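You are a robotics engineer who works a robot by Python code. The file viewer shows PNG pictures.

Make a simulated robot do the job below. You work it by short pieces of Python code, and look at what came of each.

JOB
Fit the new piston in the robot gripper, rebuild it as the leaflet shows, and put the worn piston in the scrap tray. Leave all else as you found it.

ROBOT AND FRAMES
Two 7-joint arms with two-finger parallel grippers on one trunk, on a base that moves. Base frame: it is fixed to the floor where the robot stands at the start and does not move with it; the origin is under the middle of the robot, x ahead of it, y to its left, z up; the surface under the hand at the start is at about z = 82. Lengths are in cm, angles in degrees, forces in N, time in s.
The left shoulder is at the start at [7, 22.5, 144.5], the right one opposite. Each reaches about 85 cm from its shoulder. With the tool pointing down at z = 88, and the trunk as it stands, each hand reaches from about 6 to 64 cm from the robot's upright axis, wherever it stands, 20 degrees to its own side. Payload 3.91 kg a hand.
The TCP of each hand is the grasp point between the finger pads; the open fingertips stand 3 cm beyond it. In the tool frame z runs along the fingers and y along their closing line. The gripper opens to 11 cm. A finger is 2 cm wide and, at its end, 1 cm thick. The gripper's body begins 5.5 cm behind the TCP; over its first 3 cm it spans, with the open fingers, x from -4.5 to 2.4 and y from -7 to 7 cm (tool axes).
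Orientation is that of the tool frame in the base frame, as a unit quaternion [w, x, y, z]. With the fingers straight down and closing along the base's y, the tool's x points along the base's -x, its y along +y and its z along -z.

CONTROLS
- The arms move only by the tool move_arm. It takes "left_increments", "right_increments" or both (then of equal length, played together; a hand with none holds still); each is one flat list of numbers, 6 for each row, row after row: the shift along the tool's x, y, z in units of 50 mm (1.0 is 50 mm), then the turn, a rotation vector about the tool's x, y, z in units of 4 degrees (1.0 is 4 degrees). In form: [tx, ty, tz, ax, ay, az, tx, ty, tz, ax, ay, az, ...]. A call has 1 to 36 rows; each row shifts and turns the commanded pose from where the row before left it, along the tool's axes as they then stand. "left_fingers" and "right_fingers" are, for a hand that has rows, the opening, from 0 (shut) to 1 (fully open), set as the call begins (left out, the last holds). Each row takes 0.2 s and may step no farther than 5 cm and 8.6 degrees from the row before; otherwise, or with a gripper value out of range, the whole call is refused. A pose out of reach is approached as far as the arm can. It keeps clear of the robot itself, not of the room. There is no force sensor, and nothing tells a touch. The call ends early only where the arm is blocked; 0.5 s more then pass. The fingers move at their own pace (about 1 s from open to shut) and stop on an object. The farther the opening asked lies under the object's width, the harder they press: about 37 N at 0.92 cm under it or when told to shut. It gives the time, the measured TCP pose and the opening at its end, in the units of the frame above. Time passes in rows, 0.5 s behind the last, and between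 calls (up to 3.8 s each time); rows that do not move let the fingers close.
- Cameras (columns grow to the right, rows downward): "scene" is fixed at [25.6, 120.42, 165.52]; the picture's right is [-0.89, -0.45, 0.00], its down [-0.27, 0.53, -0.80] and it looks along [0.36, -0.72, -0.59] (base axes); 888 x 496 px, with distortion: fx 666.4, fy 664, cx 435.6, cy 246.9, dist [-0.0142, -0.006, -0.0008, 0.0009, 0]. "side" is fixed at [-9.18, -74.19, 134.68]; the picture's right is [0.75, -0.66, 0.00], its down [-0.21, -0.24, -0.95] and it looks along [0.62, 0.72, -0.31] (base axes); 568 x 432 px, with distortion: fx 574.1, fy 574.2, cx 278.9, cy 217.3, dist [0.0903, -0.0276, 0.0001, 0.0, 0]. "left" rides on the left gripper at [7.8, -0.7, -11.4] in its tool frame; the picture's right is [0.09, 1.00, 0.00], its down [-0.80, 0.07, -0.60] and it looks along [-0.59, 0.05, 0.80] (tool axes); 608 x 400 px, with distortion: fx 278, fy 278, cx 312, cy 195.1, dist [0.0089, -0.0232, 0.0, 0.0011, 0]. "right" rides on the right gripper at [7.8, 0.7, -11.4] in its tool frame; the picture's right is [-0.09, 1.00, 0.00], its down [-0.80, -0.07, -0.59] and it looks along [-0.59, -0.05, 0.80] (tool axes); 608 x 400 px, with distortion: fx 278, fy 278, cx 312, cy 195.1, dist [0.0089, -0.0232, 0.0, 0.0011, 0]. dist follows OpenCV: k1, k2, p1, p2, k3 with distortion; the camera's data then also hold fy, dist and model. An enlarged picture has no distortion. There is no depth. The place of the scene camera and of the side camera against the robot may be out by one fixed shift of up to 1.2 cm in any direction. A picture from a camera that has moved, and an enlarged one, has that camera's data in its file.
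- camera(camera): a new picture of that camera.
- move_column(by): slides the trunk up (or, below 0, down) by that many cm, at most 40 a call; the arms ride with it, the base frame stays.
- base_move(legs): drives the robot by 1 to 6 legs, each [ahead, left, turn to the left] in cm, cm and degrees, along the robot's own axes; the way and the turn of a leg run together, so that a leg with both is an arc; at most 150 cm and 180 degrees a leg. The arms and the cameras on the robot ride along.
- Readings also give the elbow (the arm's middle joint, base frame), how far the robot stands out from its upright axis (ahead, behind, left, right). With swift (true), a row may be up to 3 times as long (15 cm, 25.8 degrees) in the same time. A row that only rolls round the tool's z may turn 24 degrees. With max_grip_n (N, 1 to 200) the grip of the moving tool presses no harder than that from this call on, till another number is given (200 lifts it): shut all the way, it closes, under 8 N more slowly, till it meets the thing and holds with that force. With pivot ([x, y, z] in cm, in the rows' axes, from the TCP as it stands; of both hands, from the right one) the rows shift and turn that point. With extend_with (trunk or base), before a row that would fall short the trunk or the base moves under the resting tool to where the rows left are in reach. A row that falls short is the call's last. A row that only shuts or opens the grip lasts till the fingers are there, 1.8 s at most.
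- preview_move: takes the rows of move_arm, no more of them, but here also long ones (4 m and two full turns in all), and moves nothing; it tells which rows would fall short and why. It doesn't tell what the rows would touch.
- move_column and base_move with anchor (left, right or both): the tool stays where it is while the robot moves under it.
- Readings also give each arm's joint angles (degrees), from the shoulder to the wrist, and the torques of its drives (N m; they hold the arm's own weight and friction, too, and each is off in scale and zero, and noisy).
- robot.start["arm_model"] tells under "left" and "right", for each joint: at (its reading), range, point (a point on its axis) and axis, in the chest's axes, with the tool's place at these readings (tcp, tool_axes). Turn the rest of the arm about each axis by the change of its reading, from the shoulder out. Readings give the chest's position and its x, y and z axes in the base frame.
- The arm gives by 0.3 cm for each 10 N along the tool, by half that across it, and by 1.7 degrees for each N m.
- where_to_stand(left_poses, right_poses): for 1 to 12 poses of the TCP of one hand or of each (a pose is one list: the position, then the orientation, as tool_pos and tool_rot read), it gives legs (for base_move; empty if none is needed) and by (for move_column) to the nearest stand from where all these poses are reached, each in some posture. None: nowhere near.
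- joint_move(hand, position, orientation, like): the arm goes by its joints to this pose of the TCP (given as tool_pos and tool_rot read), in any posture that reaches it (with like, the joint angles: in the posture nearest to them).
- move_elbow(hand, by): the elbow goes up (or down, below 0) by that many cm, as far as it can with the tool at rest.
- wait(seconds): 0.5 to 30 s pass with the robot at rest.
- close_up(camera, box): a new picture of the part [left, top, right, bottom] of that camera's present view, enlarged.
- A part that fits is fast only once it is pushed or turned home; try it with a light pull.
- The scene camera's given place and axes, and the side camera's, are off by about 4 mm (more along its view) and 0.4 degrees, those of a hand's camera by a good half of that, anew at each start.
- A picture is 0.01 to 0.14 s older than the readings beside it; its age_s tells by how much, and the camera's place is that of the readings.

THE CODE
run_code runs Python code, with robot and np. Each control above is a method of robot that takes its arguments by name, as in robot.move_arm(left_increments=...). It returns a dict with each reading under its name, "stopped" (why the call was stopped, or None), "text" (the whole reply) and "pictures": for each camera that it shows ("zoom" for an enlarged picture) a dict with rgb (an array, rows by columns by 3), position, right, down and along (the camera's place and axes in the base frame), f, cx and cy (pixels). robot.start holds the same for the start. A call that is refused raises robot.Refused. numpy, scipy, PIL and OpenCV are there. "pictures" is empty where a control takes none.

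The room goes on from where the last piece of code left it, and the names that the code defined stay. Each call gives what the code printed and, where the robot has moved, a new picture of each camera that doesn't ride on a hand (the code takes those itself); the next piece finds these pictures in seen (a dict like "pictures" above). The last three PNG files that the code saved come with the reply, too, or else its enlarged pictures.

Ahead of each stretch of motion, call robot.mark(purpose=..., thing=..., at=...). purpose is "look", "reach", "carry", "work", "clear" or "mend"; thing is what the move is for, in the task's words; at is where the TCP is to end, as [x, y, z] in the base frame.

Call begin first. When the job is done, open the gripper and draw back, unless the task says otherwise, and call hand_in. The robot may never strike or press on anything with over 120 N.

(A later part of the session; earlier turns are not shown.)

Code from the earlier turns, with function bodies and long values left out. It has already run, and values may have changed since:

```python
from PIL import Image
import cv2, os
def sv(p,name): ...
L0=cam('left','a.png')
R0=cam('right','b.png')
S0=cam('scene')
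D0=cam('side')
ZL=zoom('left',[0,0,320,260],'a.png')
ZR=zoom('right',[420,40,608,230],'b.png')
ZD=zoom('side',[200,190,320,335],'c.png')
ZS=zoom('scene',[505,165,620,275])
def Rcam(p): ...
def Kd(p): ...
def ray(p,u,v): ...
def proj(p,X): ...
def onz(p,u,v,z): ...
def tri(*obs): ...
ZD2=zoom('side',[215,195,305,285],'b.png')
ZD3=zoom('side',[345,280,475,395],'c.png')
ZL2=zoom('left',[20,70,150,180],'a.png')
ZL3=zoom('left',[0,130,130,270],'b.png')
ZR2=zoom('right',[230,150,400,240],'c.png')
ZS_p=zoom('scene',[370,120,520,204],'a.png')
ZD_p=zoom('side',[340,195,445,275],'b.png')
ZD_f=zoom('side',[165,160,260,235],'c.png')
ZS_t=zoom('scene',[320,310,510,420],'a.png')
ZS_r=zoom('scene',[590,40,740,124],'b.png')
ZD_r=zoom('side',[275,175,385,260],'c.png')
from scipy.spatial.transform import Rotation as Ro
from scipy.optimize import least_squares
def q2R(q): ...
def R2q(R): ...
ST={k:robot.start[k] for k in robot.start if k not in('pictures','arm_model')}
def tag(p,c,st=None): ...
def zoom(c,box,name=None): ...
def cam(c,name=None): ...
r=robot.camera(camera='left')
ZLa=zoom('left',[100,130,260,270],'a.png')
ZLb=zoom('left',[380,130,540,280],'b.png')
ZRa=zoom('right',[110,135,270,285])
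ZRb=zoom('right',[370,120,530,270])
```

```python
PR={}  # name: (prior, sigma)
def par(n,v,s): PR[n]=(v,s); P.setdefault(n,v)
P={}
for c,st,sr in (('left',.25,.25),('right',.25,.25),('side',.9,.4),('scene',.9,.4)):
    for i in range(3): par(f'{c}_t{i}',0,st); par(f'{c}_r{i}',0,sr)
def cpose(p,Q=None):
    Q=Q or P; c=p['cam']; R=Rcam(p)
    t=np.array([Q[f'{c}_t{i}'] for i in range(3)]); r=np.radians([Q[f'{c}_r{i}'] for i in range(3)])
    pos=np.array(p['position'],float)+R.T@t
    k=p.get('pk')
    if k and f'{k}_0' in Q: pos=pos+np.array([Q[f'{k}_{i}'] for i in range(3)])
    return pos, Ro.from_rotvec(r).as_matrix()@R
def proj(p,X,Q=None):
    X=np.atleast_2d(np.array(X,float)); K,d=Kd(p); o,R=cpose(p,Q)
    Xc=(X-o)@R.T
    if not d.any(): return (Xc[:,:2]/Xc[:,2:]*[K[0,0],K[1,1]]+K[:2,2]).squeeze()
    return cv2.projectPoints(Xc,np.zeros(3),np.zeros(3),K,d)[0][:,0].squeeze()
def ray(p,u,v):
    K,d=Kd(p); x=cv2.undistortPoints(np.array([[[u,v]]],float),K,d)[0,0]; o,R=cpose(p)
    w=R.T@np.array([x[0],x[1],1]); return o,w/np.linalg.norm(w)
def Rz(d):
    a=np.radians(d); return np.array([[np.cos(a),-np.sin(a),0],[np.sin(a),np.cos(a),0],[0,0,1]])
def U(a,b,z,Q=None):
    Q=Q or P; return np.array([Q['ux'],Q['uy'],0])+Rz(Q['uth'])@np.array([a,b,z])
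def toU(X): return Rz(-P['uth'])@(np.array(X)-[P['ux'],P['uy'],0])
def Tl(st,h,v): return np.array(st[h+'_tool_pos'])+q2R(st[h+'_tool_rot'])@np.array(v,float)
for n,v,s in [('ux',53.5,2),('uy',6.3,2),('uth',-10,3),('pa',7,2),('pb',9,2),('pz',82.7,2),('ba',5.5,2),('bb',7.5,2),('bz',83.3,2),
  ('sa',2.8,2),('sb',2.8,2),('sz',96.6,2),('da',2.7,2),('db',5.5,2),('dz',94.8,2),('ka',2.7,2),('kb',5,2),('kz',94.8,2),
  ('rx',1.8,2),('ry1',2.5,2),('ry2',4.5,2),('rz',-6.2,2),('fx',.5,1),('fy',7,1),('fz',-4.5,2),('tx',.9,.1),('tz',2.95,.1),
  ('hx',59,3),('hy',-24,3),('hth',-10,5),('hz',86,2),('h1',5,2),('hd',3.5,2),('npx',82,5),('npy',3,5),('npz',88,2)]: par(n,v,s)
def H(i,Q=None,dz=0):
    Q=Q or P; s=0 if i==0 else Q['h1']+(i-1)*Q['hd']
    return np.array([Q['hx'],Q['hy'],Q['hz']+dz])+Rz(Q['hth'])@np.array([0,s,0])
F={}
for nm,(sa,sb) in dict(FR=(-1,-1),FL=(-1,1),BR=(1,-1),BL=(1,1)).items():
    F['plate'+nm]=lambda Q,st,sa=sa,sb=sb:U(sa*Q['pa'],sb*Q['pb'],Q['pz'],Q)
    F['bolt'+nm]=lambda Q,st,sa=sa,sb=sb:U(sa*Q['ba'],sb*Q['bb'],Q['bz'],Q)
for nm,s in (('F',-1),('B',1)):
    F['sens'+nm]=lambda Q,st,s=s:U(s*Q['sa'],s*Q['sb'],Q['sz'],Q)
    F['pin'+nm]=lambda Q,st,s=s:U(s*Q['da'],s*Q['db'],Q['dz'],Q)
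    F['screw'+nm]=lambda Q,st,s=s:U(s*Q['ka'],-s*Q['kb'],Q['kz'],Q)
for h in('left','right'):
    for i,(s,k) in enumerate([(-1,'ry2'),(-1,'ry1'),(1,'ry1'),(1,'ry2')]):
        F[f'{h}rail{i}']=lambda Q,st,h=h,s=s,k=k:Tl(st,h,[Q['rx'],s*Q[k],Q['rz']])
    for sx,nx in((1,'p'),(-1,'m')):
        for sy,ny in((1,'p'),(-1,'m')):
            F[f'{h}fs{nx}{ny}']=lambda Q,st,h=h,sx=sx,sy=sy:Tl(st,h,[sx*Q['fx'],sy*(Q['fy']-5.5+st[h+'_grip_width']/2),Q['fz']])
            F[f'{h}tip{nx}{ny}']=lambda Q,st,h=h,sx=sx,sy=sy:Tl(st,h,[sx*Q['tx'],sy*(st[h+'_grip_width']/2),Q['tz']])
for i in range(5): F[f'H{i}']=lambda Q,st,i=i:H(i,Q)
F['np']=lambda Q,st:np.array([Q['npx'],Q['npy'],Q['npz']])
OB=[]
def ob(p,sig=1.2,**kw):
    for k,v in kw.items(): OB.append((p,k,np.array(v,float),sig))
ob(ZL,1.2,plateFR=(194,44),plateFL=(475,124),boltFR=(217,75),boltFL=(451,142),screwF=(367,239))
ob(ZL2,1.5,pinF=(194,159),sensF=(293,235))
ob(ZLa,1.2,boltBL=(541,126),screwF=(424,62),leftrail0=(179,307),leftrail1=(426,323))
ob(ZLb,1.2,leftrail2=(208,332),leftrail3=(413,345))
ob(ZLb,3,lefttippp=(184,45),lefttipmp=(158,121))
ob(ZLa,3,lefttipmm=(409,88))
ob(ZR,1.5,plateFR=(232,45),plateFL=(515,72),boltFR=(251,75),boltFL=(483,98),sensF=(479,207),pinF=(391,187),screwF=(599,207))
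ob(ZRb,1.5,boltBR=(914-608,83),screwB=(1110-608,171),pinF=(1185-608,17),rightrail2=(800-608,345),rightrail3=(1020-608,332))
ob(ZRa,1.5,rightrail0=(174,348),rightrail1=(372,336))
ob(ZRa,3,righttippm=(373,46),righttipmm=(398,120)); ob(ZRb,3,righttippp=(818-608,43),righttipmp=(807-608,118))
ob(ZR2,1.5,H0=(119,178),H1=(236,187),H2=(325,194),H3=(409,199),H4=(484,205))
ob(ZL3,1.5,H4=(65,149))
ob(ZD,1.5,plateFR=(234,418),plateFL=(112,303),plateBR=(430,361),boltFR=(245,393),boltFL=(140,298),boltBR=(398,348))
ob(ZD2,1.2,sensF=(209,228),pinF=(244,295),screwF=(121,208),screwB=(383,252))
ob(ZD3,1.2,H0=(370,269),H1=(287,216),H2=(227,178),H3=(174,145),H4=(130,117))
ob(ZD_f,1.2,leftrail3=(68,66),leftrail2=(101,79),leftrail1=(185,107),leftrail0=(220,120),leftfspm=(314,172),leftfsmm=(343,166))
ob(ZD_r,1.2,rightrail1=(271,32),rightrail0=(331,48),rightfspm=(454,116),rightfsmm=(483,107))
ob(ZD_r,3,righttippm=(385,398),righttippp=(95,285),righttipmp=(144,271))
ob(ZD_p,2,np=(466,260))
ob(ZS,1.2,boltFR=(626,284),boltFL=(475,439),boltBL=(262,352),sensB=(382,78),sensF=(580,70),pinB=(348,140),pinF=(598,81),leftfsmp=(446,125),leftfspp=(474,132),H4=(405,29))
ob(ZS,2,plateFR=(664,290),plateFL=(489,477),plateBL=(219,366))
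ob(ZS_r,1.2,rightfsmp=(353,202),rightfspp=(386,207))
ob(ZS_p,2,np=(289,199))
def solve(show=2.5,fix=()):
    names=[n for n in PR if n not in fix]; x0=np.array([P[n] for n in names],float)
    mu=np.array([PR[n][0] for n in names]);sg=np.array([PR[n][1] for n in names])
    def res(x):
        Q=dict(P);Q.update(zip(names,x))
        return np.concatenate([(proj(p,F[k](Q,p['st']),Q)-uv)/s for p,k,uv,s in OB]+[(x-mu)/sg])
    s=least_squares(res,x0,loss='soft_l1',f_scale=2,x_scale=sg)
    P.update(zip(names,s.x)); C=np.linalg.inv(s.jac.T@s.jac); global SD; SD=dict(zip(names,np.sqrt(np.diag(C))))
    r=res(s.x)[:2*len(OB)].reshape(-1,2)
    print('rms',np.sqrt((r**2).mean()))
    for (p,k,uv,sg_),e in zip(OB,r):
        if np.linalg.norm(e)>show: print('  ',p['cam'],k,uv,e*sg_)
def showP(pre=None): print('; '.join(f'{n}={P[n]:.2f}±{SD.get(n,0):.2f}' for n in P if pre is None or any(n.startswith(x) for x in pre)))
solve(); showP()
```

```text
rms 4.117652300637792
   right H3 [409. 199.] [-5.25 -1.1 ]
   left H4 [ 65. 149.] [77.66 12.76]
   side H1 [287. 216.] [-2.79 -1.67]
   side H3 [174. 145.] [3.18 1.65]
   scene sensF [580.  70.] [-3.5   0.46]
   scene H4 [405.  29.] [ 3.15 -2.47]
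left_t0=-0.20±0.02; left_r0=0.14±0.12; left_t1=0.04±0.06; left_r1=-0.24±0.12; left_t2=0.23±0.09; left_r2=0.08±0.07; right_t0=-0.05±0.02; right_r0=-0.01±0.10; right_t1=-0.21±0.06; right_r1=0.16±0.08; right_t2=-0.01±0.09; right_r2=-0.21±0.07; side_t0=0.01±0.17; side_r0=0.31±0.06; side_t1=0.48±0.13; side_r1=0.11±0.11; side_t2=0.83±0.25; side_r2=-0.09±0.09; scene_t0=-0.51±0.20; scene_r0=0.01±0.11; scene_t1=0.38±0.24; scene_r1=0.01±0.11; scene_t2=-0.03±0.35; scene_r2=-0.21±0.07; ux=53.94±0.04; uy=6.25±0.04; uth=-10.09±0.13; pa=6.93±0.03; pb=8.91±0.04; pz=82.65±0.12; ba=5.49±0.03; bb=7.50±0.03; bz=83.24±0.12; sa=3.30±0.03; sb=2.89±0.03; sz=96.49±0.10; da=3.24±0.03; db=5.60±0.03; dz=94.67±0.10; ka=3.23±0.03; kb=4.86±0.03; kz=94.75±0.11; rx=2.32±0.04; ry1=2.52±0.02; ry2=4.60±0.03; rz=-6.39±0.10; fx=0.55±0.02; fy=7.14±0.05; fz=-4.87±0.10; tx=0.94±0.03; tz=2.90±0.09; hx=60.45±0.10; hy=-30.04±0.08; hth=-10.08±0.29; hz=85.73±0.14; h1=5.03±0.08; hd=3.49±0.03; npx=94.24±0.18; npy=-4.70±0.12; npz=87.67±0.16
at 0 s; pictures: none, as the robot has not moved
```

```python
OB[:]=[(p,('H3' if (p is ZL3 and k=='H4') else k),uv,s) for p,k,uv,s in OB]
for i in range(1,5): par(f'hs{i}',5+3.5*(i-1),1)
for n in('h1','hd'): PR.pop(n);P.pop(n)
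def H(i,Q=None,dz=0):
    Q=Q or P; s=0 if i==0 else Q[f'hs{i}']
    return np.array([Q['hx'],Q['hy'],Q['hz']+dz])+Rz(Q['hth'])@np.array([0,s,0])
solve(); showP()
for nm,uv in dict(e1=(483,495),e2=(735,160),c1=(120,310),c2=(512,78),c3=(370,494),leaf1=(265,402),leaf2=(424,270),leaf3=(191,351),bolt=(490,114)).items():
    X=onz(S0,*uv,82); print(nm,X,toU(X))
for uv in [(410,38),(657,152),(413,428),(150,280)]:
    X=onz(ZS_t,*uv,85.3); print('tray',X,toU(X))
X=onz(S0,523,153,84.5);print('tape',X,toU(X))
for i in range(5): print(i,H(i),toU(H(i)))
print('np',toU([P['npx'],P['npy'],P['npz']]),'robot',toU([0,0,0]))
zoom('scene',[560,230,888,496],'a.png')
zoom('side',[0,180,330,432],'b.png')
```

```text
rms 0.5632158801512246
left_t0=-0.15±0.02; left_r0=0.09±0.12; left_t1=0.05±0.06; left_r1=-0.01±0.10; left_t2=0.25±0.08; left_r2=-0.06±0.07; right_t0=-0.06±0.02; right_r0=0.03±0.10; right_t1=-0.21±0.06; right_r1=0.13±0.08; right_t2=0.01±0.09; right_r2=-0.13±0.06; side_t0=-0.26±0.16; side_r0=0.32±0.06; side_t1=0.45±0.13; side_r1=-0.05±0.10; side_t2=0.46±0.23; side_r2=-0.10±0.08; scene_t0=-0.36±0.19; scene_r0=0.10±0.10; scene_t1=0.21±0.23; scene_r1=0.10±0.11; scene_t2=-0.33±0.35; scene_r2=-0.21±0.07; ux=53.93±0.04; uy=6.21±0.03; uth=-10.15±0.13; pa=6.94±0.03; pb=8.94±0.04; pz=82.61±0.12; ba=5.50±0.03; bb=7.50±0.03; bz=83.19±0.12; sa=3.32±0.03; sb=2.90±0.03; sz=96.48±0.10; da=3.26±0.03; db=5.62±0.03; dz=94.66±0.10; ka=3.24±0.03; kb=4.86±0.03; kz=94.74±0.11; rx=2.34±0.04; ry1=2.51±0.02; ry2=4.57±0.03; rz=-6.41±0.10; fx=0.56±0.02; fy=7.13±0.05; fz=-4.88±0.10; tx=0.93±0.03; tz=2.90±0.09; hx=60.61±0.08; hy=-30.06±0.07; hth=-10.28±0.25; hz=85.53±0.13; npx=94.42±0.17; npy=-4.80±0.11; npz=87.58±0.16; hs1=4.92±0.06; hs2=8.72±0.07; hs3=12.30±0.07; hs4=15.53±0.07
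e1 [44.55 69.91 82.  ] [-20.46  61.05  82.  ]
e2 [ 25.54 -46.85  82.  ] [-18.59 -57.23  82.  ]
c1 [120.96  65.01  82.  ] [55.62 69.69 82.  ]
c2 [ 96.31 -71.52  82.  ] [ 55.41 -69.05  82.  ]
c3 [58.78 76.92 82.  ] [-7.69 70.45 82.  ]
leaf1 [82.5  70.32 82.  ] [16.83 68.14 82.  ]
leaf2 [75.53 28.65 82.  ] [17.3  25.89 82.  ]
leaf3 [101.32  67.06  82.  ] [35.92 68.25 82.  ]
bolt [ 92.14 -43.88  82.  ] [ 46.44 -42.58  82.  ]
tray [69.79 45.8  85.3 ] [ 8.64 41.77 85.3 ]
tray [58.48 47.14 85.3 ] [-2.74 41.09 85.3 ]
tray [60.31 62.81 85.3 ] [-3.69 56.83 85.3 ]
tray [71.99 61.13 85.3 ] [ 8.1  57.24 85.3 ]
tape [ 73.78 -21.76  84.5 ] [ 24.47 -24.04  84.5 ]
0 [ 60.61 -30.06  85.53] [ 12.97 -34.53  85.53]
1 [ 61.49 -25.22  85.53] [ 12.98 -29.61  85.53]
2 [ 62.17 -21.47  85.53] [ 12.99 -25.8   85.53]
3 [ 62.81 -17.95  85.53] [ 13.   -22.22  85.53]
4 [ 63.38 -14.78  85.53] [ 13.   -19.    85.53]
np [41.8  -3.7  87.58] robot [-51.99 -15.62   0.  ]
at 0 s; pictures: a.png, b.png
```

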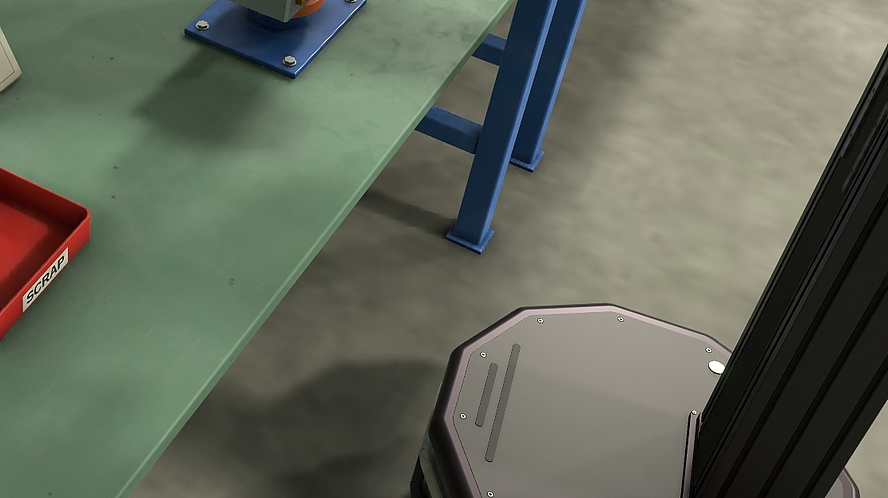

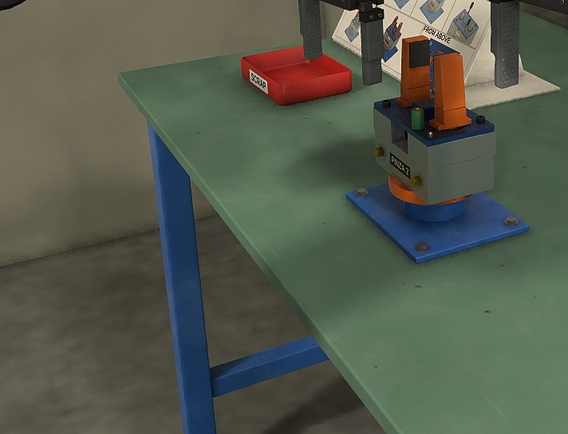

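```python
AM=robot.start['arm_model']
def FK(h,q):
    m=AM[h]; p=np.array(m['tcp'],float); R=np.array(m['tool_axes'],float).T
    el=np.array(m['point'][3],float)
    for i in range(6,-1,-1):
        ax=np.array(m['axis'][i],float);ax/=np.linalg.norm(ax); Ri=Ro.from_rotvec(ax*np.radians(q[i]-m['at'][i])).as_matrix(); o=np.array(m['point'][i])
        p=o+Ri@(p-o); R=Ri@R
        if i<3: el=o+Ri@(el-o)
    return p,R,el
RD=np.diag([-1.,1,-1])
def down(yaw): return Rz(yaw)@RD
def IK(h,p,R,q0,w=0.01):
    rg=np.array(AM[h]['range'])
    def res(q):
        a,B,_=FK(h,q); return np.r_[a-p,np.degrees(Ro.from_matrix(B@R.T).as_rotvec())*.5,(q-q0)*w*np.array([1,1,1,1,1,1,.1])]
    s=least_squares(res,np.clip(q0,rg[:,0]+3,rg[:,1]-3),bounds=(rg[:,0]+2,rg[:,1]-2)); return s.x,np.linalg.norm(res(s.x)[:6])
q0=np.array(AM['left']['at'])
tg=dict(unitlo=(0,0,94),unithi=(0,0,116),key=(13,-34.5,95),keyhi=(13,-34.5,104),H1=(13,-29.6,89),tray=(2.5,47,88),layL=(-5,25,86),layB=(18,10,86),layR=(-5,-20,86),np=(41.8,-3.7,88))
for a0,b0,zc in [(-38,-25,140),(-40,-25,135),(-36,-25,144.5),(-22,-25,135)]:
    print(a0,b0,zc)
    for k,t in tg.items():
        p=np.array(t)-[a0+.63,b0,zc]; q,e=IK('left',p,RD,q0,0.002); print('  ',k,q.round(0),round(e,2),FK('left',q)[2]+[a0,b0,zc])
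```

```text
-38 -25 140
   unitlo [-12.  -6.  12. 110. -23. -98.  10.] 0.0 [-35.75  -4.97 110.37]
   unithi [ -12.   -1.    4.  137.   -0. -113.   -4.] 8.04 [-35.85  -2.74 110.27]
   key [ 30. -18. -29.  54. -19. -89.  52.] 0.0 [-15.87 -12.74 116.56]
   keyhi [  29.  -21.  -26.   67.  -16. -103.   48.] 0.0 [-16.34 -13.98 116.83]
   H1 [ 27. -13. -28.  53. -15. -82.  46.] 0.0 [-16.88 -10.08 114.94]
   tray [ 41.  44.  39.   7.  -0. -62. -56.] 1.78 [-16.86  19.33 125.33]
   layL [ -1.   2.  49.  85. -17. -85. -31.] 0.0 [-30.61  -0.12 110.06]
   layB [ 27.   9.  11.  50. -14. -77.  -0.] 0.0 [-16.45   2.84 114.57]
   layR [ -8.   8. -30.  96. -28. -84.  59.] 0.0 [-33.88   0.6  110.2 ]
   np [ 60.  -1.  -1.   7.   0. -56.   1.] 11.97 [ -4.5   -2.87 126.94]
-40 -25 135
   unitlo [  -7.   -7.   12.  113.  -21. -107.    7.] 0.0 [-34.94  -5.81 105.19]
   unithi [  -7.   -1.    4.  138.   -0. -113.   -4.] 11.37 [-35.38  -2.54 105.02]
   key [ 34. -20. -25.  56. -20. -95.  52.] 0.0 [-16.57 -13.65 112.93]
   keyhi [  36.  -21.  -32.   67.   14. -108.   25.] 0.01 [-15.75 -14.15 113.86]
   H1 [ 29. -14. -25.  56. -19. -89.  47.] 0.0 [-17.81 -10.66 110.79]
   tray [ 47.  45.  34.   7.  -0. -68. -54.] 0.7 [-17.68  19.77 122.36]
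   layL [  2.   1.  48.  91. -14. -93. -34.] 0.0 [-31.12  -0.27 105.14]
   layB [ 29.   9.  12.  54. -15. -85.   0.] 0.0 [-17.31   2.62 110.23]
   layR [ -8.   2. -24. 101. -32. -94.  56.] 0.0 [-36.03  -2.37 105.07]
   np [ 64.  -1.  -0.   7.   0. -60.   1.] 11.81 [ -5.66  -2.88 123.85]
-36 -25 144.5
   unitlo [-16.  -3.  10. 106. -25. -90.  14.] 0.0 [-35.89  -3.54 115.16]
   unithi [ -16.   -1.    5.  136.   -0. -113.   -5.] 4.97 [-35.68  -2.91 115.1 ]
   key [ 27. -17. -33.  52. -16. -83.  52.] 0.0 [-14.95 -12.14 120.13]
   keyhi [ 26. -19. -27.  66. -25. -99.  57.] 0.0 [-15.75 -13.02 120.03]
   H1 [ 25. -13. -31.  48. -11. -75.  44.] 0.0 [-15.69 -10.   118.96]
   tray [ 35.  42.  43.   7.  -0. -57. -58.] 3.0 [-16.05  18.86 128.1 ]
   layL [ -3.   3.  48.  78. -20. -77. -28.] 0.0 [-29.94   0.72 114.63]
   layB [ 25.  10.  10.  44. -13. -70.  -1.] 0.0 [-15.06   2.98 118.75]
   layR [ -8.  11. -36.  90. -20. -77.  57.] 0.0 [-31.72   2.25 114.9 ]
   np [ 57.  -1.  -1.   7.   0. -53.   1.] 12.25 [ -3.39  -2.87 129.75]
-22 -25 135
   unitlo [-45. -17.  15. 140. -24. -93.   1.] 0.0 [-34.48 -10.8  113.23]
   unithi [ -25.   -4.    8.  142.   -0. -113.   -9.] 15.9 [-26.48  -4.24 107.08]
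   key [   3.  -14.  -37.   94.  -33. -108.   70.] 0.0 [-12.51 -10.96 106.37]
   keyhi [   9.  -10.  -48.  104.   -0. -113.   49.] 2.95 [ -9.79  -9.03 106.28]
   H1 [ -0.  -6. -35.  94. -33. -99.  68.] 0.0 [-13.9   -6.53 105.3 ]
   tray [ 10.  28.  69.  59. -10. -89. -62.] 0.0 [-10.53  13.37 109.92]
   layL [ -6. -16.  71. 109.  -5. -92. -67.] 0.0 [-17.68  -8.95 105.77]
   layB [ -4.  -3.  25.  98. -19. -93.  -6.] 0.0 [-15.83  -3.17 104.98]
   layR [-21.  25. -44. 120. -41. -87.  91.] 0.0 [-24.08   8.99 108.54]
   np [ 42.   1.  -2.  40. -12. -82.  12.] 0.0 [  5.97  -2.01 114.05]
at 0 s; pictures: none, as the robot has not moved
```

```python
rng=np.random.default_rng(0)
def scan(h,p,R,n=40):
    rg=np.array(AM[h]['range']); out=[]
    for i in range(n):
        qi=rng.uniform(rg[:,0]*.8,rg[:,1]*.8); qi[3]=abs(qi[3]); q,e=IK(h,p,R,qi,1e-4)
        if e<.05: out.append(np.r_[FK(h,q)[2],q])
    return np.array(sorted(out,key=lambda r:r[2]))
for z in (100,106,111):
    o=scan('left',np.array([36-.63,20,z-144.5]),RD,24); print(z); print(o[::max(1,len(o)//7)].round(0))
Rq=R2q(down(P['uth']))
poses=[list(U(*t))+Rq for t in [(0,0,94),(0,0,110),(13,-34.5,95),(13,-34.5,104),(13,-29.6,89),(0,45,88),(-5,25,86)]]
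print(robot.where_to_stand(left_poses=poses)['text'])
X=onz(S0,665,362,0);print('leg',X,toU(X))
X=onz(S0,545,62,80);print('other bench',X,toU(X));X=onz(S0,775,121,80);print('other bench',X,toU(X))
```

```text
100
[[   0.   25.  -29.  -16.    5.  -10.  116.   14.  -99.   -3.]
 [   0.   19.  -29.  -16.   -6.    5.  115.  -28. -100.   22.]
 [   2.   28.  -29.  -13.   12.  -18.  114.   39. -101.  -17.]
 [  21.   45.  -15.   42.   50.  -68.  109.  -82.  -33.  140.]
 [  21.   45.  -15.   42.   50.  -68.  109.  -82.  -33.  140.]
 [  22.   45.  -13.   47.   51.  -75.  109.  -79.  -30.  141.]
 [  24.   45.   -9.   63.   52.  -95.  111.  -71.  -24.  145.]
 [  32.   39.    3.  101.   34. -145.  114.  -41.   -9.  161.]
 [  32.   39.    3.  101.   34. -145.  114.  -41.   -9.  161.]]
106
[[   1.   18.  -29.  -14.   -9.    4.  123.  -23. -110.   16.]
 [   5.   33.  -28.   -7.   22.  -25.  122.   47. -113.  -16.]
 [  24.   46.   -8.   64.   54.  -86.  118.  -82.  -21.  151.]
 [  24.   46.   -8.   64.   54.  -86.  118.  -82.  -21.  151.]
 [  24.   46.   -8.   64.   54.  -86.  118.  -82.  -21.  151.]
 [  24.   46.   -7.   68.   54.  -90.  118.  -80.  -19.  152.]
 [  26.   45.   -3.   83.   53. -107.  119.  -72.  -15.  154.]]
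111
[[  25.   46.   -3.   82.   55.  -96.  124.  -82.  -11.  158.]
 [  25.   46.   -3.   82.   55.  -96.  124.  -82.  -11.  158.]
 [  25.   46.   -3.   82.   55.  -96.  124.  -82.  -11.  158.]
 [  25.   46.   -2.   83.   55.  -98.  124.  -81.  -11.  158.]
 [  26.   46.    1.   94.   54. -111.  125.  -74.   -7.  159.]
 [  26.   46.    1.   96.   53. -113.  125.  -73.   -7.  160.]
 [  28.   39.   13.  -55.  145.   31.  127.  -45.    3.  168.]]
legs: [[15.0, -7.5, 0.0], [0.0, 0.0, -15.0]]
by: -30.0
leg [ 28.34 -54.03   0.  ] [-14.57 -63.81   0.  ]
other bench [ 93.05 -94.39  80.  ] [ 56.24 -92.13  80.  ]
other bench [ 18.14 -80.38  80.  ] [-19.97 -91.55  80.  ]
at 0 s; pictures: scene, side
```

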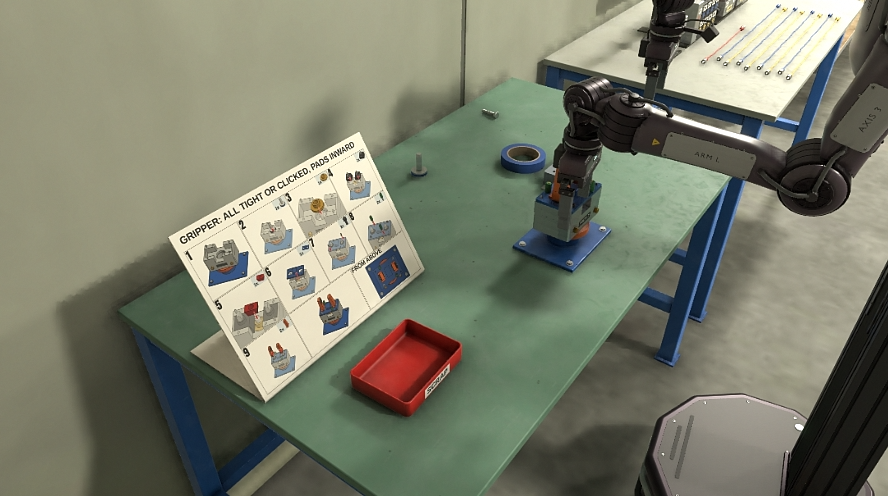

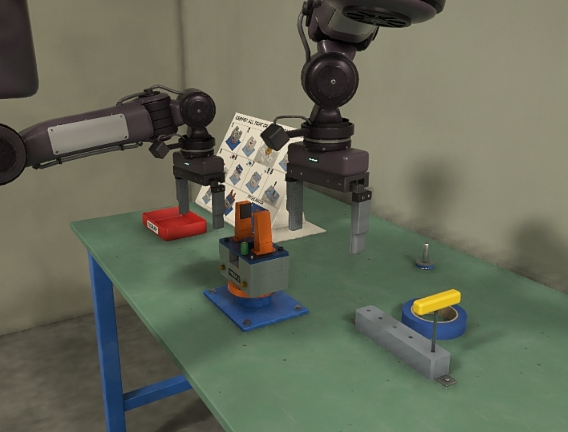

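```python
def onU(p,u,v,axis,val):
    o,w=ray(p,u,v); o=toU(o); w=Rz(-P['uth'])@w; return o+w*(val-o[axis])/w[axis]
def triU(*obs):
    X,e=tri(*obs); return toU(X).round(2),e.round(2)
print('R top outer front',triU((ZL3,21,240),(ZD2,271,92)))
print('R top outer back',triU((ZL3,80,341),(ZD2,333,80)))
print('R groove outer front',triU((ZL2,188,308),(ZD2,281,236),(ZR,373,290)))
print('R groove inner front',triU((ZL2,318,334),(ZD2,255,224)))
print('R flange outer front top',triU((ZL2,243,234),(ZD2,266,279)))
print('R flange inner front top',triU((ZL2,365,261),(ZD2,241,264)))
print('boss front right top',triU((ZL2,446,306),(ZL3,431,70),(ZR,471,228)))
for uv in [(271,92),(333,80),(254,84),(166,35),(184,43),(239,32),(223,25)]: print(uv,onU(ZD2,*uv,2,101.6))
ZK=zoom('side',[400,280,475,360],'a.png')
ZK2=zoom('right',[225,175,290,250],'b.png')
zoom('side',[225,195,290,260],'c.png');
```

```text
R top outer front (array([ -1.31,  -4.32, 101.89]), array([0.02, 0.02]))
R top outer back (array([  1.28,  -4.39, 101.9 ]), array([0.06, 0.06]))
R groove outer front (array([-0.42, -5.22, 96.45]), array([0.73, 0.91, 1.53]))
R groove inner front (array([-1.3 , -3.  , 96.29]), array([0.06, 0.06]))
R flange outer front top (array([-2.01, -5.02, 94.84]), array([0., 0.]))
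R flange inner front top (array([-1.97, -3.01, 94.76]), array([0.02, 0.02]))
boss front right top (array([-1.86, -1.27, 95.43]), array([0.04, 0.  , 0.04]))
(271, 92) [ -0.85  -3.51 101.6 ]
(333, 80) [  1.85  -3.45 101.6 ]
(254, 84) [ -0.94  -2.33 101.6 ]
(166, 35) [ -0.94   5.   101.6 ]
(184, 43) [ -0.81   3.67 101.6 ]
(239, 32) [  1.75   3.85 101.6 ]
(223, 25) [  1.65   5.03 101.6 ]
at 0 s; pictures: a.png, b.png, c.png
```

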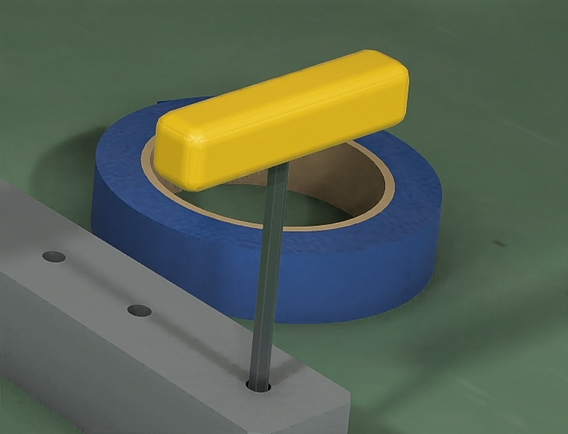

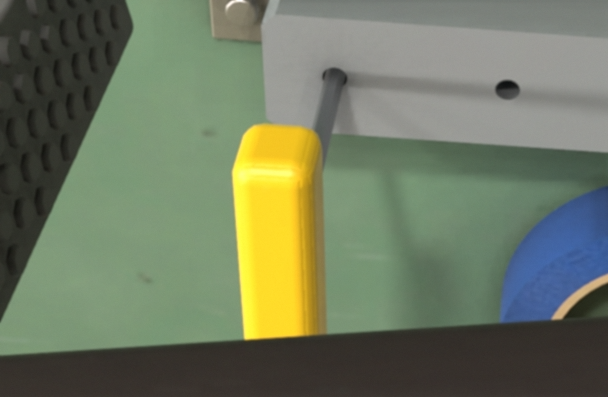

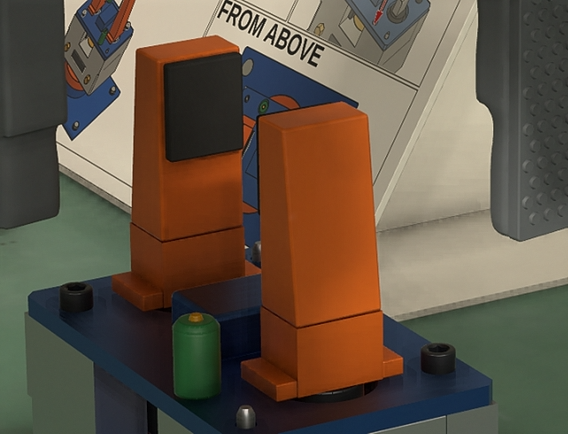

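```python
YAW={'left':0.,'right':0.}
LOG=[]
def upd(r):
    global ST
    ST={k:r[k] for k in r if k not in('pictures','text')}
    for h in YAW:
        R=q2R(ST[h+'_tool_rot'])@RD.T; y=np.degrees(np.arctan2(R[1,0]-R[0,1],R[0,0]+R[1,1]))
        YAW[h]=YAW[h]+(y-YAW[h]+180)%360-180
    LOG.append(ST)
    if r.get('stopped'): print('STOPPED:',r['stopped'])
    return r
def pose(h,st=None):
    # U-frame pose: a,b,z,yaw(rel. unit),tilt about a, tilt about b
    st=st or ST; R=Rz(-UF[2])@q2R(st[h+'_tool_rot'])@RD.T
    y=np.degrees(np.arctan2(R[1,0]-R[0,1],R[0,0]+R[1,1])); y0=YAW[h]-UF[2]; y=y0+(y-y0+180)%360-180
    t=np.degrees(Ro.from_matrix(R@Rz(-y)).as_rotvec())
    return np.r_[Rz(-UF[2])@(np.array(st[h+'_tool_pos'])-[UF[0],UF[1],0]),y+t[2],t[0],t[1]]
UF=(53.93,6.21,-10.15)   # fixed working frame
def W(a,b,z): return np.array([UF[0],UF[1],0])+Rz(UF[2])@np.array([a,b,z],float)
def toW(X): return Rz(-UF[2])@(np.array(X)-[UF[0],UF[1],0])
def p2T(v): return W(*v[:3]), Rz(UF[2])@Ro.from_rotvec(np.radians([v[4],v[5],0])).as_matrix()@down(v[3])
def full(v): v=list(v); return np.array(v+[0]*(6-len(v)),float)
def plan(start,wps,v=3.5,w=7.5,sm=1.2):
    pts=[full(start)];ts=[0]
    for wp in wps:
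        vv=v
        if isinstance(wp,dict): vv=wp['v'];wp=wp['p']
        q=full(wp); d=q-pts[-1]; L=np.linalg.norm(d[:3])
        ww=w
        ts.append(ts[-1]+max(L/vv,np.linalg.norm(d[3:])/ww,1e-3)); pts.append(q)
    pts=np.array(pts); n=int(np.ceil(ts[-1]+sm-1e-6)); ts=np.array(ts)*(n-sm)/ts[-1] if n>sm else np.array(ts)
    out=[pts[0]]
    for i in range(1,n+1):
        tt=i-np.linspace(0,sm,13); out.append(np.array([np.interp(tt,ts,pts[:,j]).mean() for j in range(6)]))
    out[-1]=pts[-1]
    return np.array(out)
def S(p,v): return dict(p=p,v=v)
def rows(tr):
    out=[];p0,R0_=p2T(tr[0])
    for v in tr[1:]:
        p1,R1=p2T(v); out.append(np.r_[R0_.T@(p1-p0)/5,np.degrees(Ro.from_matrix(R0_.T@R1).as_rotvec())/4]); p0,R0_=p1,R1
    return np.array(out)
def stat(h): return f"{h} {pose(h)} w={ST[h+'_grip_width']} q={np.round(ST[h+'_joint angles']).astype(int)} zc={ST['chest position'][2]} t={ST['t']}"
def play(trs,fing={},**kw):
    rs={h:rows(t) for h,t in trs.items()}; n=max(len(r) for r in rs.values())
    rs={h:np.vstack([r,np.zeros((n-len(r),6))]) for h,r in rs.items()}
    k=int(np.ceil(n/36)); m=int(np.ceil(n/k))
    for i in range(0,n,m):
        a={h+'_increments':[float(x) for x in r[i:i+m].ravel()] for h,r in rs.items()}
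        if i==0: a.update({h+'_fingers':float(np.clip(f/11,0,1)) for h,f in fing.items()})
        for h in trs: YAW[h]=trs[h][min(i+m,len(trs[h])-1)][3]+UF[2]
        r=upd(robot.move_arm(**a,**kw))
        if r['stopped']: print(r['text']);break
    for h in trs: print(stat(h),'err',pose(h)-trs[h][-1])
    return r
def go(h,wps,f=None,v=3.5,w=7.5,sm=1.2,start=None,**kw):
    return play({h:plan(pose(h) if start is None else start,wps,v,w,sm)},{} if f is None else {h:f},**kw)
def rel(h,d,f=None,v=1,**kw):
    p=pose(h); return go(h,[p+full(d)],f,v,**kw)
def grip(h,f,**kw):
    r=upd(robot.move_arm(**{h+'_increments':[0.]*6,h+'_fingers':float(np.clip(f/11,0,1))},**kw)); print(stat(h)); return r
def prev(h,wps,start=None,**kw):
    rs=rows(plan(pose(h) if start is None else start,wps,**kw))
    return robot.preview_move(**{h+'_increments':[float(x) for x in rs[:36].ravel()]})['text']
def mark(purpose,thing,at): robot.mark(purpose=purpose,thing=thing,at=[float(x) for x in W(*at[:3])])
robot.mark(purpose='reach',thing='robot gripper on the bench (step up to it)',at=ST['left_tool_pos'])
r=upd(robot.base_move(legs=[[12,-4.5,-5]],anchor='both')); print(r['text'])
print(pose('left'),pose('right'))
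print(prev('left',[(-4,10.5,105.8,-10),(0,3.8,105.8,-90),(0,3.8,101,-90)]))
```

```text
t: 0.7
left_tool_pos: [49.83, 17.55, 100.29]
left_tool_rot: [-0.001, 0.0, 1.0, 0.001]
left_grip_width: 10.99
left_joint angles: [10.0, -4.0, 0.6, 89.5, -23.4, -100.3, 23.2]
left_joint torques: [11.33, -2.44, -0.51, 7.97, 0.25, -0.13, -0.11]
left_elbow: [13.96, 20.15, 115.45]
right_tool_pos: [45.13, -21.2, 108.37]
right_tool_rot: [-0.002, 0.0, 1.0, 0.001]
right_grip_width: 11.0
right_joint angles: [74.9, 48.5, -88.4, 101.5, -82.2, -11.8, 142.1]
right_joint torques: [11.28, 1.06, 6.71, 2.2, -0.12, 0.03, -0.13]
right_elbow: [27.67, -43.56, 139.19]
trunk travel left (down, up): [-94.0, 0.0]
robot x, y, heading: [-0.07, 0.16, -0.0]
stands out: [54.7, 26.5, 28.3, 50.5]
chest position: [0.63, -0.06, 144.48]
chest axes: [[1.0, 0.0, -0.0039], [0.0, 1.0, 0.0007], [0.0039, -0.0007, 1.0]]
cut short: leg 1
[ -6.03  10.44 100.29  10.15   0.09   0.13] [ -3.83 -28.53 108.37  10.15   0.07   0.25]
left hand would fall short: row 1, 2, 3, 4, 5, 6, 7, 8, 9, 10, 11, 12, 13, 14 (row 1: the arm would meet the robot's body; short by 0.8 cm and 3.0 degrees; another posture of the arm reaches the last pose; with extend_with the robot looks for a place from which the rows are in reach)
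at 1 s; pictures: scene, side
```

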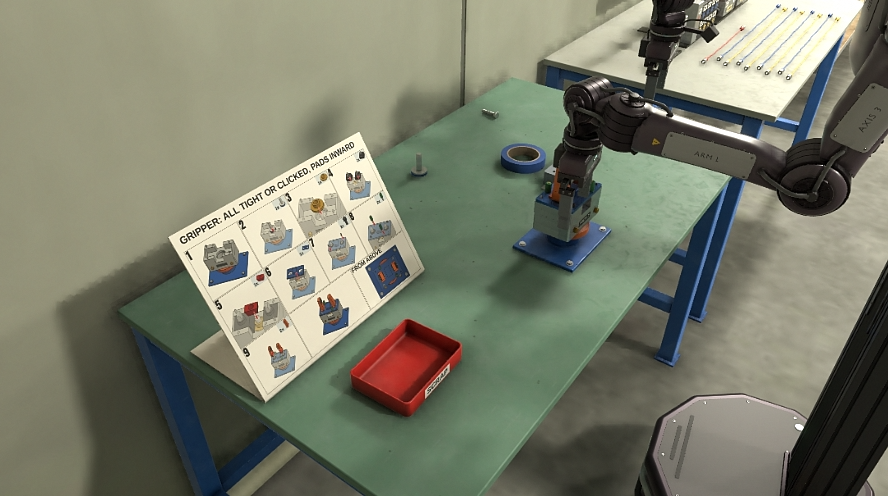

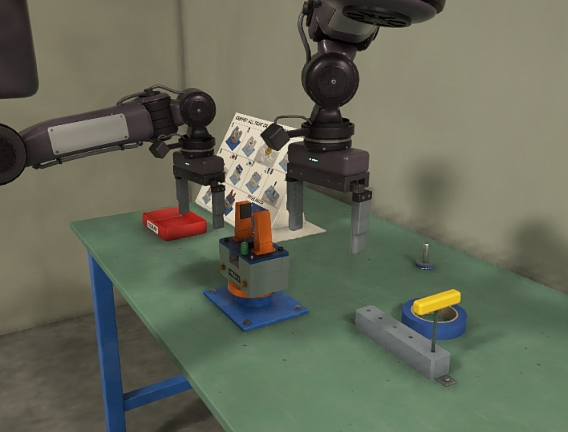

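```python
p=pose('left')
for nm,w in dict(up=[p+full([0,0,1]),p+full([0,0,6])],down=[p+full([0,0,-10])],yawm=[p+full([0,0,0,-100])],yawp=[p+full([0,0,0,80])],fwd=[p+full([8,0,0])],back=[p+full([-8,0,0])],left=[p+full([0,10,0])],
   yawup=[p+full([0,0,0,-50]),p+full([0,0,6,-100])],yawup2=[p+full([0,0,0,-100]),p+full([0,0,10,-100])],
   toit=[p+full([0,2,0,-60]),(-3,10,105.8,-90),(0,3.8,105.8,-90),(0,3.8,101,-90)]).items():
    print(nm,prev('left',w))
p=pose('right')
for nm,w in dict(back=[p+full([-10,0,0])],down=[p+full([0,0,-20])],yawm=[p+full([0,0,0,-250])],yawp=[p+full([0,0,0,250])],unit=[(3,-5,106,0)],key=[(13,-34.5,106,0),(13,-34.5,95,0)]).items():
    print('R',nm,prev('right',w))
```

```text
up left hand would fall short: row 2, 3 (row 2: the arm would meet the robot's body; short by 2.1 cm and 0.0 degrees; another posture of the arm reaches the last pose; with extend_with the robot looks for a place from which the rows are in reach)
down every row is in reach
yawm left hand would fall short: row 3, 4, 5, 6, 7, 8, 9, 10, 11, 12, 13, 14, 15 (row 3: the arm would meet the robot's body; short by 0.1 cm and 7.0 degrees; another posture of the arm reaches the last pose; with extend_with the robot looks for a place from which the rows are in reach)
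yawp every row is in reach
fwd every row is in reach
back every row is in reach
left every row is in reach
yawup left hand would fall short: row 3, 4, 5, 6, 7, 8, 9, 10, 11, 12, 13, 14, 15 (row 3: the arm would meet the robot's body; short by 0.1 cm and 7.0 degrees; another posture of the arm reaches the last pose; with extend_with the robot looks for a place from which the rows are in reach)
yawup2 left hand would fall short: row 3, 4, 5, 6, 7, 8, 9, 10, 11, 12, 13, 14, 15, 16, 17, 18 (row 3: the arm would meet the robot's body; short by 0.1 cm and 7.0 degrees; another posture of the arm reaches the last pose; with extend_with the robot looks for a place from which the rows are in reach)
toit left hand would fall short: row 3, 4, 5, 6, 7, 8, 9, 10, 11, 12, 13, 14 (row 3: the arm would meet the robot's body; short by 0.3 cm and 7.0 degrees; another posture of the arm reaches the last pose; with extend_with the robot looks for a place from which the rows are in reach)
R back every row is in reach
R down every row is in reach
R yawm right hand would fall short: row 6, 7, 8, 9, 10, 11, 12, 13, 14, 15, 16, 17, 18, 19, 20, 21, 22, 23, 24, 25, 26, 27, 28, 29, 30, 31, 32, 33, 34 (row 6: joint 5, 7 at its end (1 is at the shoulder); short by 0.2 cm and 8.0 degrees; another posture of the arm reaches the last pose; with extend_with the robot looks for a place from which the rows are in reach)
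R yawp every row is in reach
R unit every row is in reach
R key every row is in reach
at 1 s; pictures: scene, side
```

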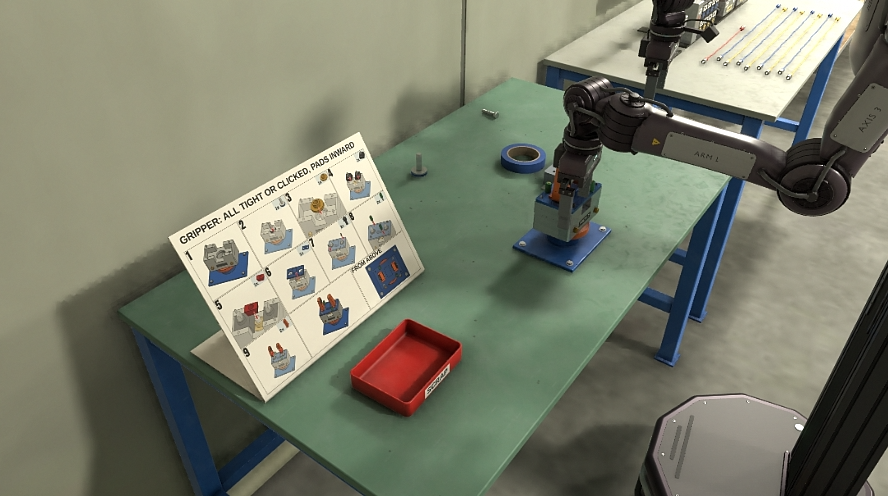

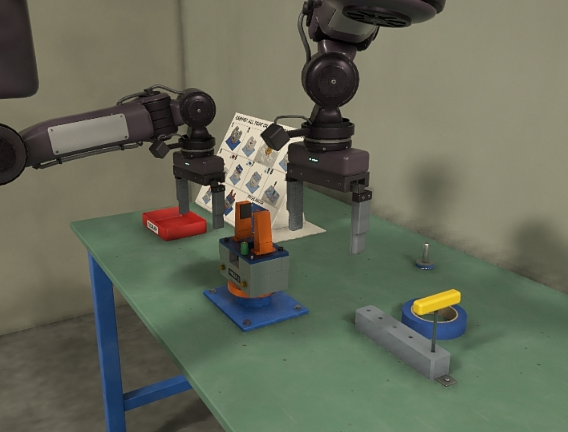

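```python
p=pose('left')
for nm,w in dict(a=[p+full([0,0,0,80]),p+full([0,0,12,80])],b=[p+full([0,0,0,30]),p+full([0,0,6,80])],
   c=[p+full([0,1,1,30]),(-5,10,106,90),(0,-4,106,90),(0,-4,101,90)],
   d=[p+full([0,0,0,80]),p+full([0,0,6,80]),p+full([-14,0,6,80])],
   e=[p+full([0,0,0,80]),p+full([0,0,6,80]),p+full([-8,0,8,80])],
   f=[p+full([0,0,0,80]),(-5,25,100,90),(5,30,88.5,90)],
   g=[p+full([0,0,0,80]),(-5,25,100,90),(-10,20,86,90)]).items():
    print(nm,prev('left',w))
```

```text
a left hand would fall short: row 15, 16 (row 15: joint 6 at its end (1 is at the shoulder); short by 0.6 cm and 0.0 degrees; another posture of the arm reaches the last pose; with extend_with the robot looks for a place from which the rows are in reach)
b every row is in reach
c left hand would fall short: row 17 (row 17: the arm would meet the robot's body; short by 1.0 cm and 0.0 degrees; another posture of the arm reaches the last pose; with extend_with the robot looks for a place from which the rows are in reach)
d every row is in reach
e every row is in reach
f left hand would fall short: row 20, 21 (row 20: the arm is stretched; short by 1.5 cm and 0.0 degrees; the last pose is in reach with the trunk moved by -20.0 cm; with extend_with the robot looks for a place from which the rows are in reach)
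g every row is in reach
at 1 s; pictures: scene, side
```

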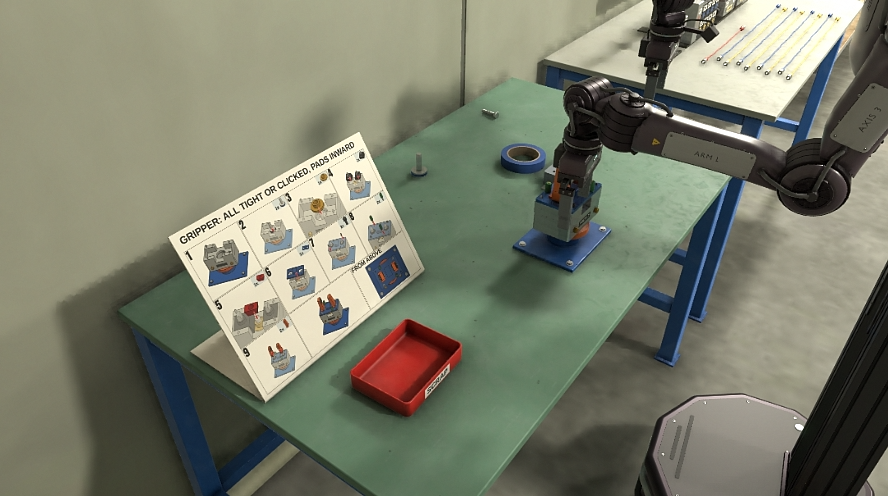

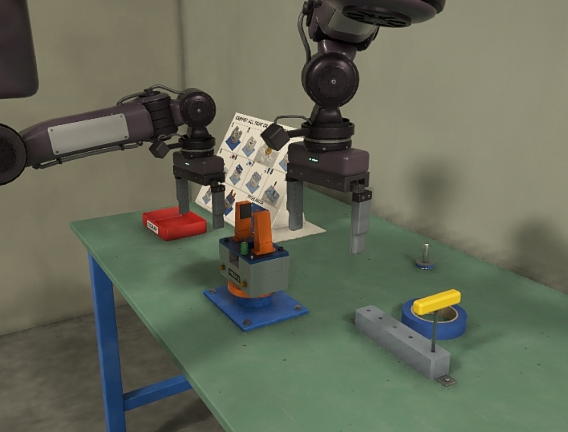

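```python
w=[(-6.8,11.2,101.3,42),(-5,9.5,106.3,78),(0,4,106.3,90)]
t=prev('left',w);print(t)
if t.startswith('every'):
    mark('reach','left orange finger of the gripper',w[-1])
    go('left',w,f=4.6)
    A1=cam('left','a.png'); A1z=zoom('left',[170,20,450,220],'b.png')
    r=upd(robot.base_move(legs=[[12,-4.5,-5]],anchor='left')); print(r['text'])
    print(stat('left'));print(stat('right'))
    A2z=zoom('left',[170,20,450,220],'c.png')
```

```text
every row is in reach
left [ -0.07   3.93 106.33  89.85  -0.18   0.15] w=4.58 q=[  23   -4  -18   83   14 -106   85] zc=144.48 t=4.5 err [-0.07 -0.07  0.03 -0.15 -0.18  0.15]
t: 7.8
left_tool_pos: [54.43, 10.27, 106.2]
left_tool_rot: [0.0, -0.639, 0.769, -0.002]
left_grip_width: 4.58
left_joint angles: [-3.6, 5.8, -11.5, 115.4, 14.0, -110.8, 83.4]
left_joint torques: [7.66, -1.01, 0.87, 7.63, 0.19, -0.16, -0.12]
left_elbow: [21.33, 19.48, 114.57]
right_tool_pos: [54.88, -30.03, 108.22]
right_tool_rot: [-0.001, 0.044, 0.999, 0.0]
right_grip_width: 11.0
right_joint angles: [74.8, 48.4, -88.5, 101.4, -82.2, -11.8, 142.0]
right_joint torques: [11.09, 1.02, 6.07, 1.99, -0.09, -0.12, -0.19]
right_elbow: [35.38, -50.9, 138.9]
trunk travel left (down, up): [-94.0, 0.0]
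robot x, y, heading: [11.78, -4.77, -5.0]
stands out: [52.3, 26.5, 30.8, 50.5]
chest position: [12.34, -5.06, 144.51]
chest axes: [[0.9961, -0.0886, -0.0034], [0.0886, 0.9961, 0.0004], [0.0034, -0.0007, 1.0]]
left [ -0.22   4.08 106.2   89.6   -0.15  -0.18] w=4.58 q=[  -4    6  -12  115   14 -111   83] zc=144.51 t=7.8
right [  7.32 -35.51 108.22   5.11  -0.02   0.11] w=11.0 q=[ 75  48 -88 101 -82 -12 142] zc=144.51 t=7.8
at 8 s; pictures: scene, side, a.png, b.png, c.png
```

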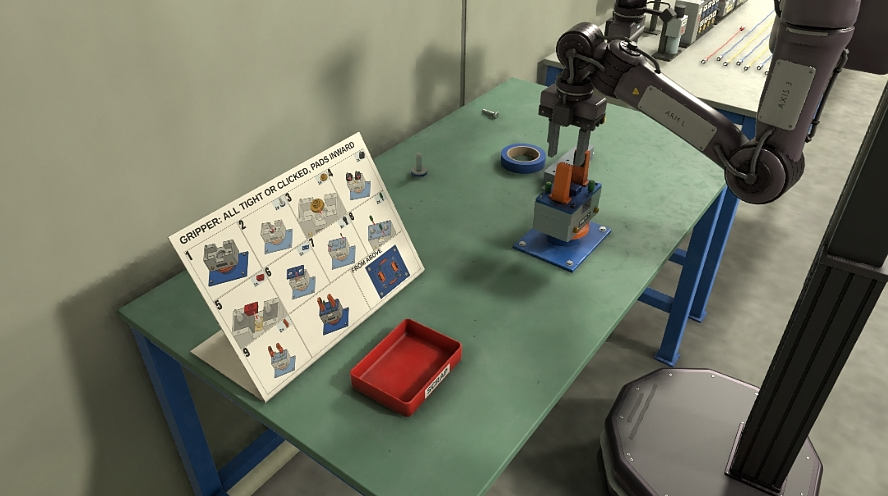

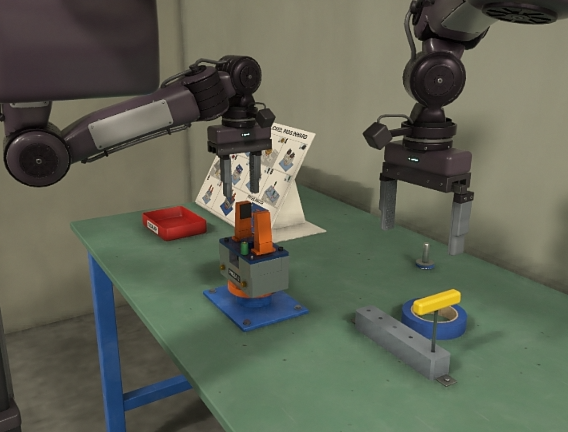

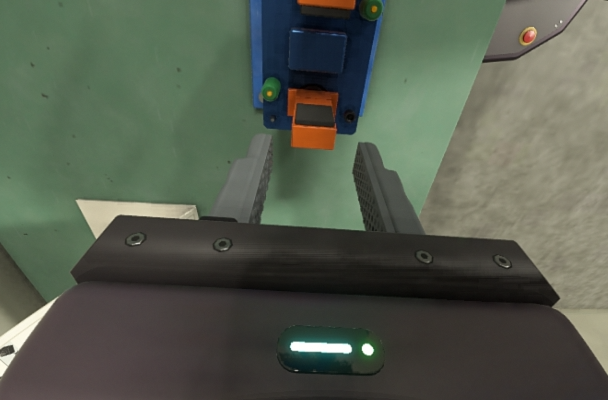

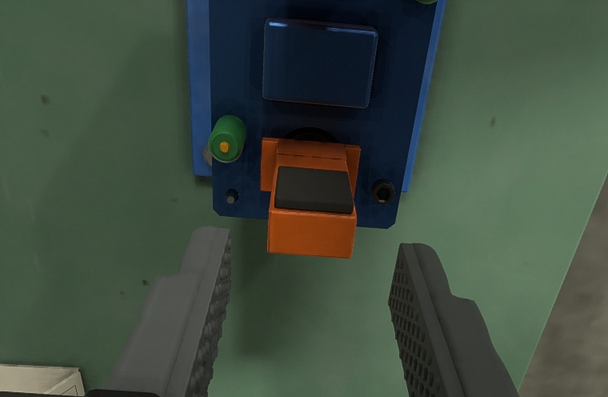

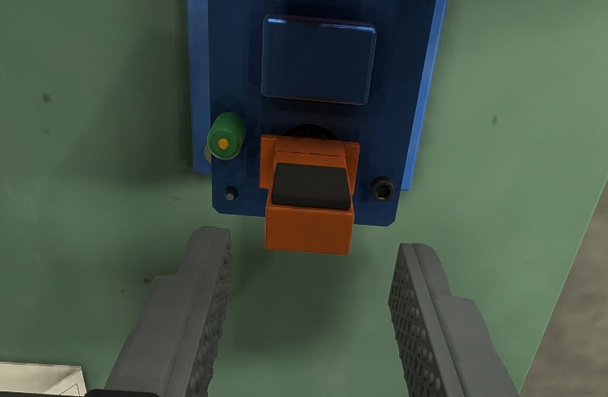

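```python
A3=zoom('left',[240,0,400,150],'a.png')
B3=zoom('side',[205,135,300,260],'b.png')
C3=zoom('scene',[520,115,620,215],'c.png')
R3=cam('right'); R3z=zoom('right',[240,60,480,220])
```

```text
at 8 s; pictures: a.png, b.png, c.png
```

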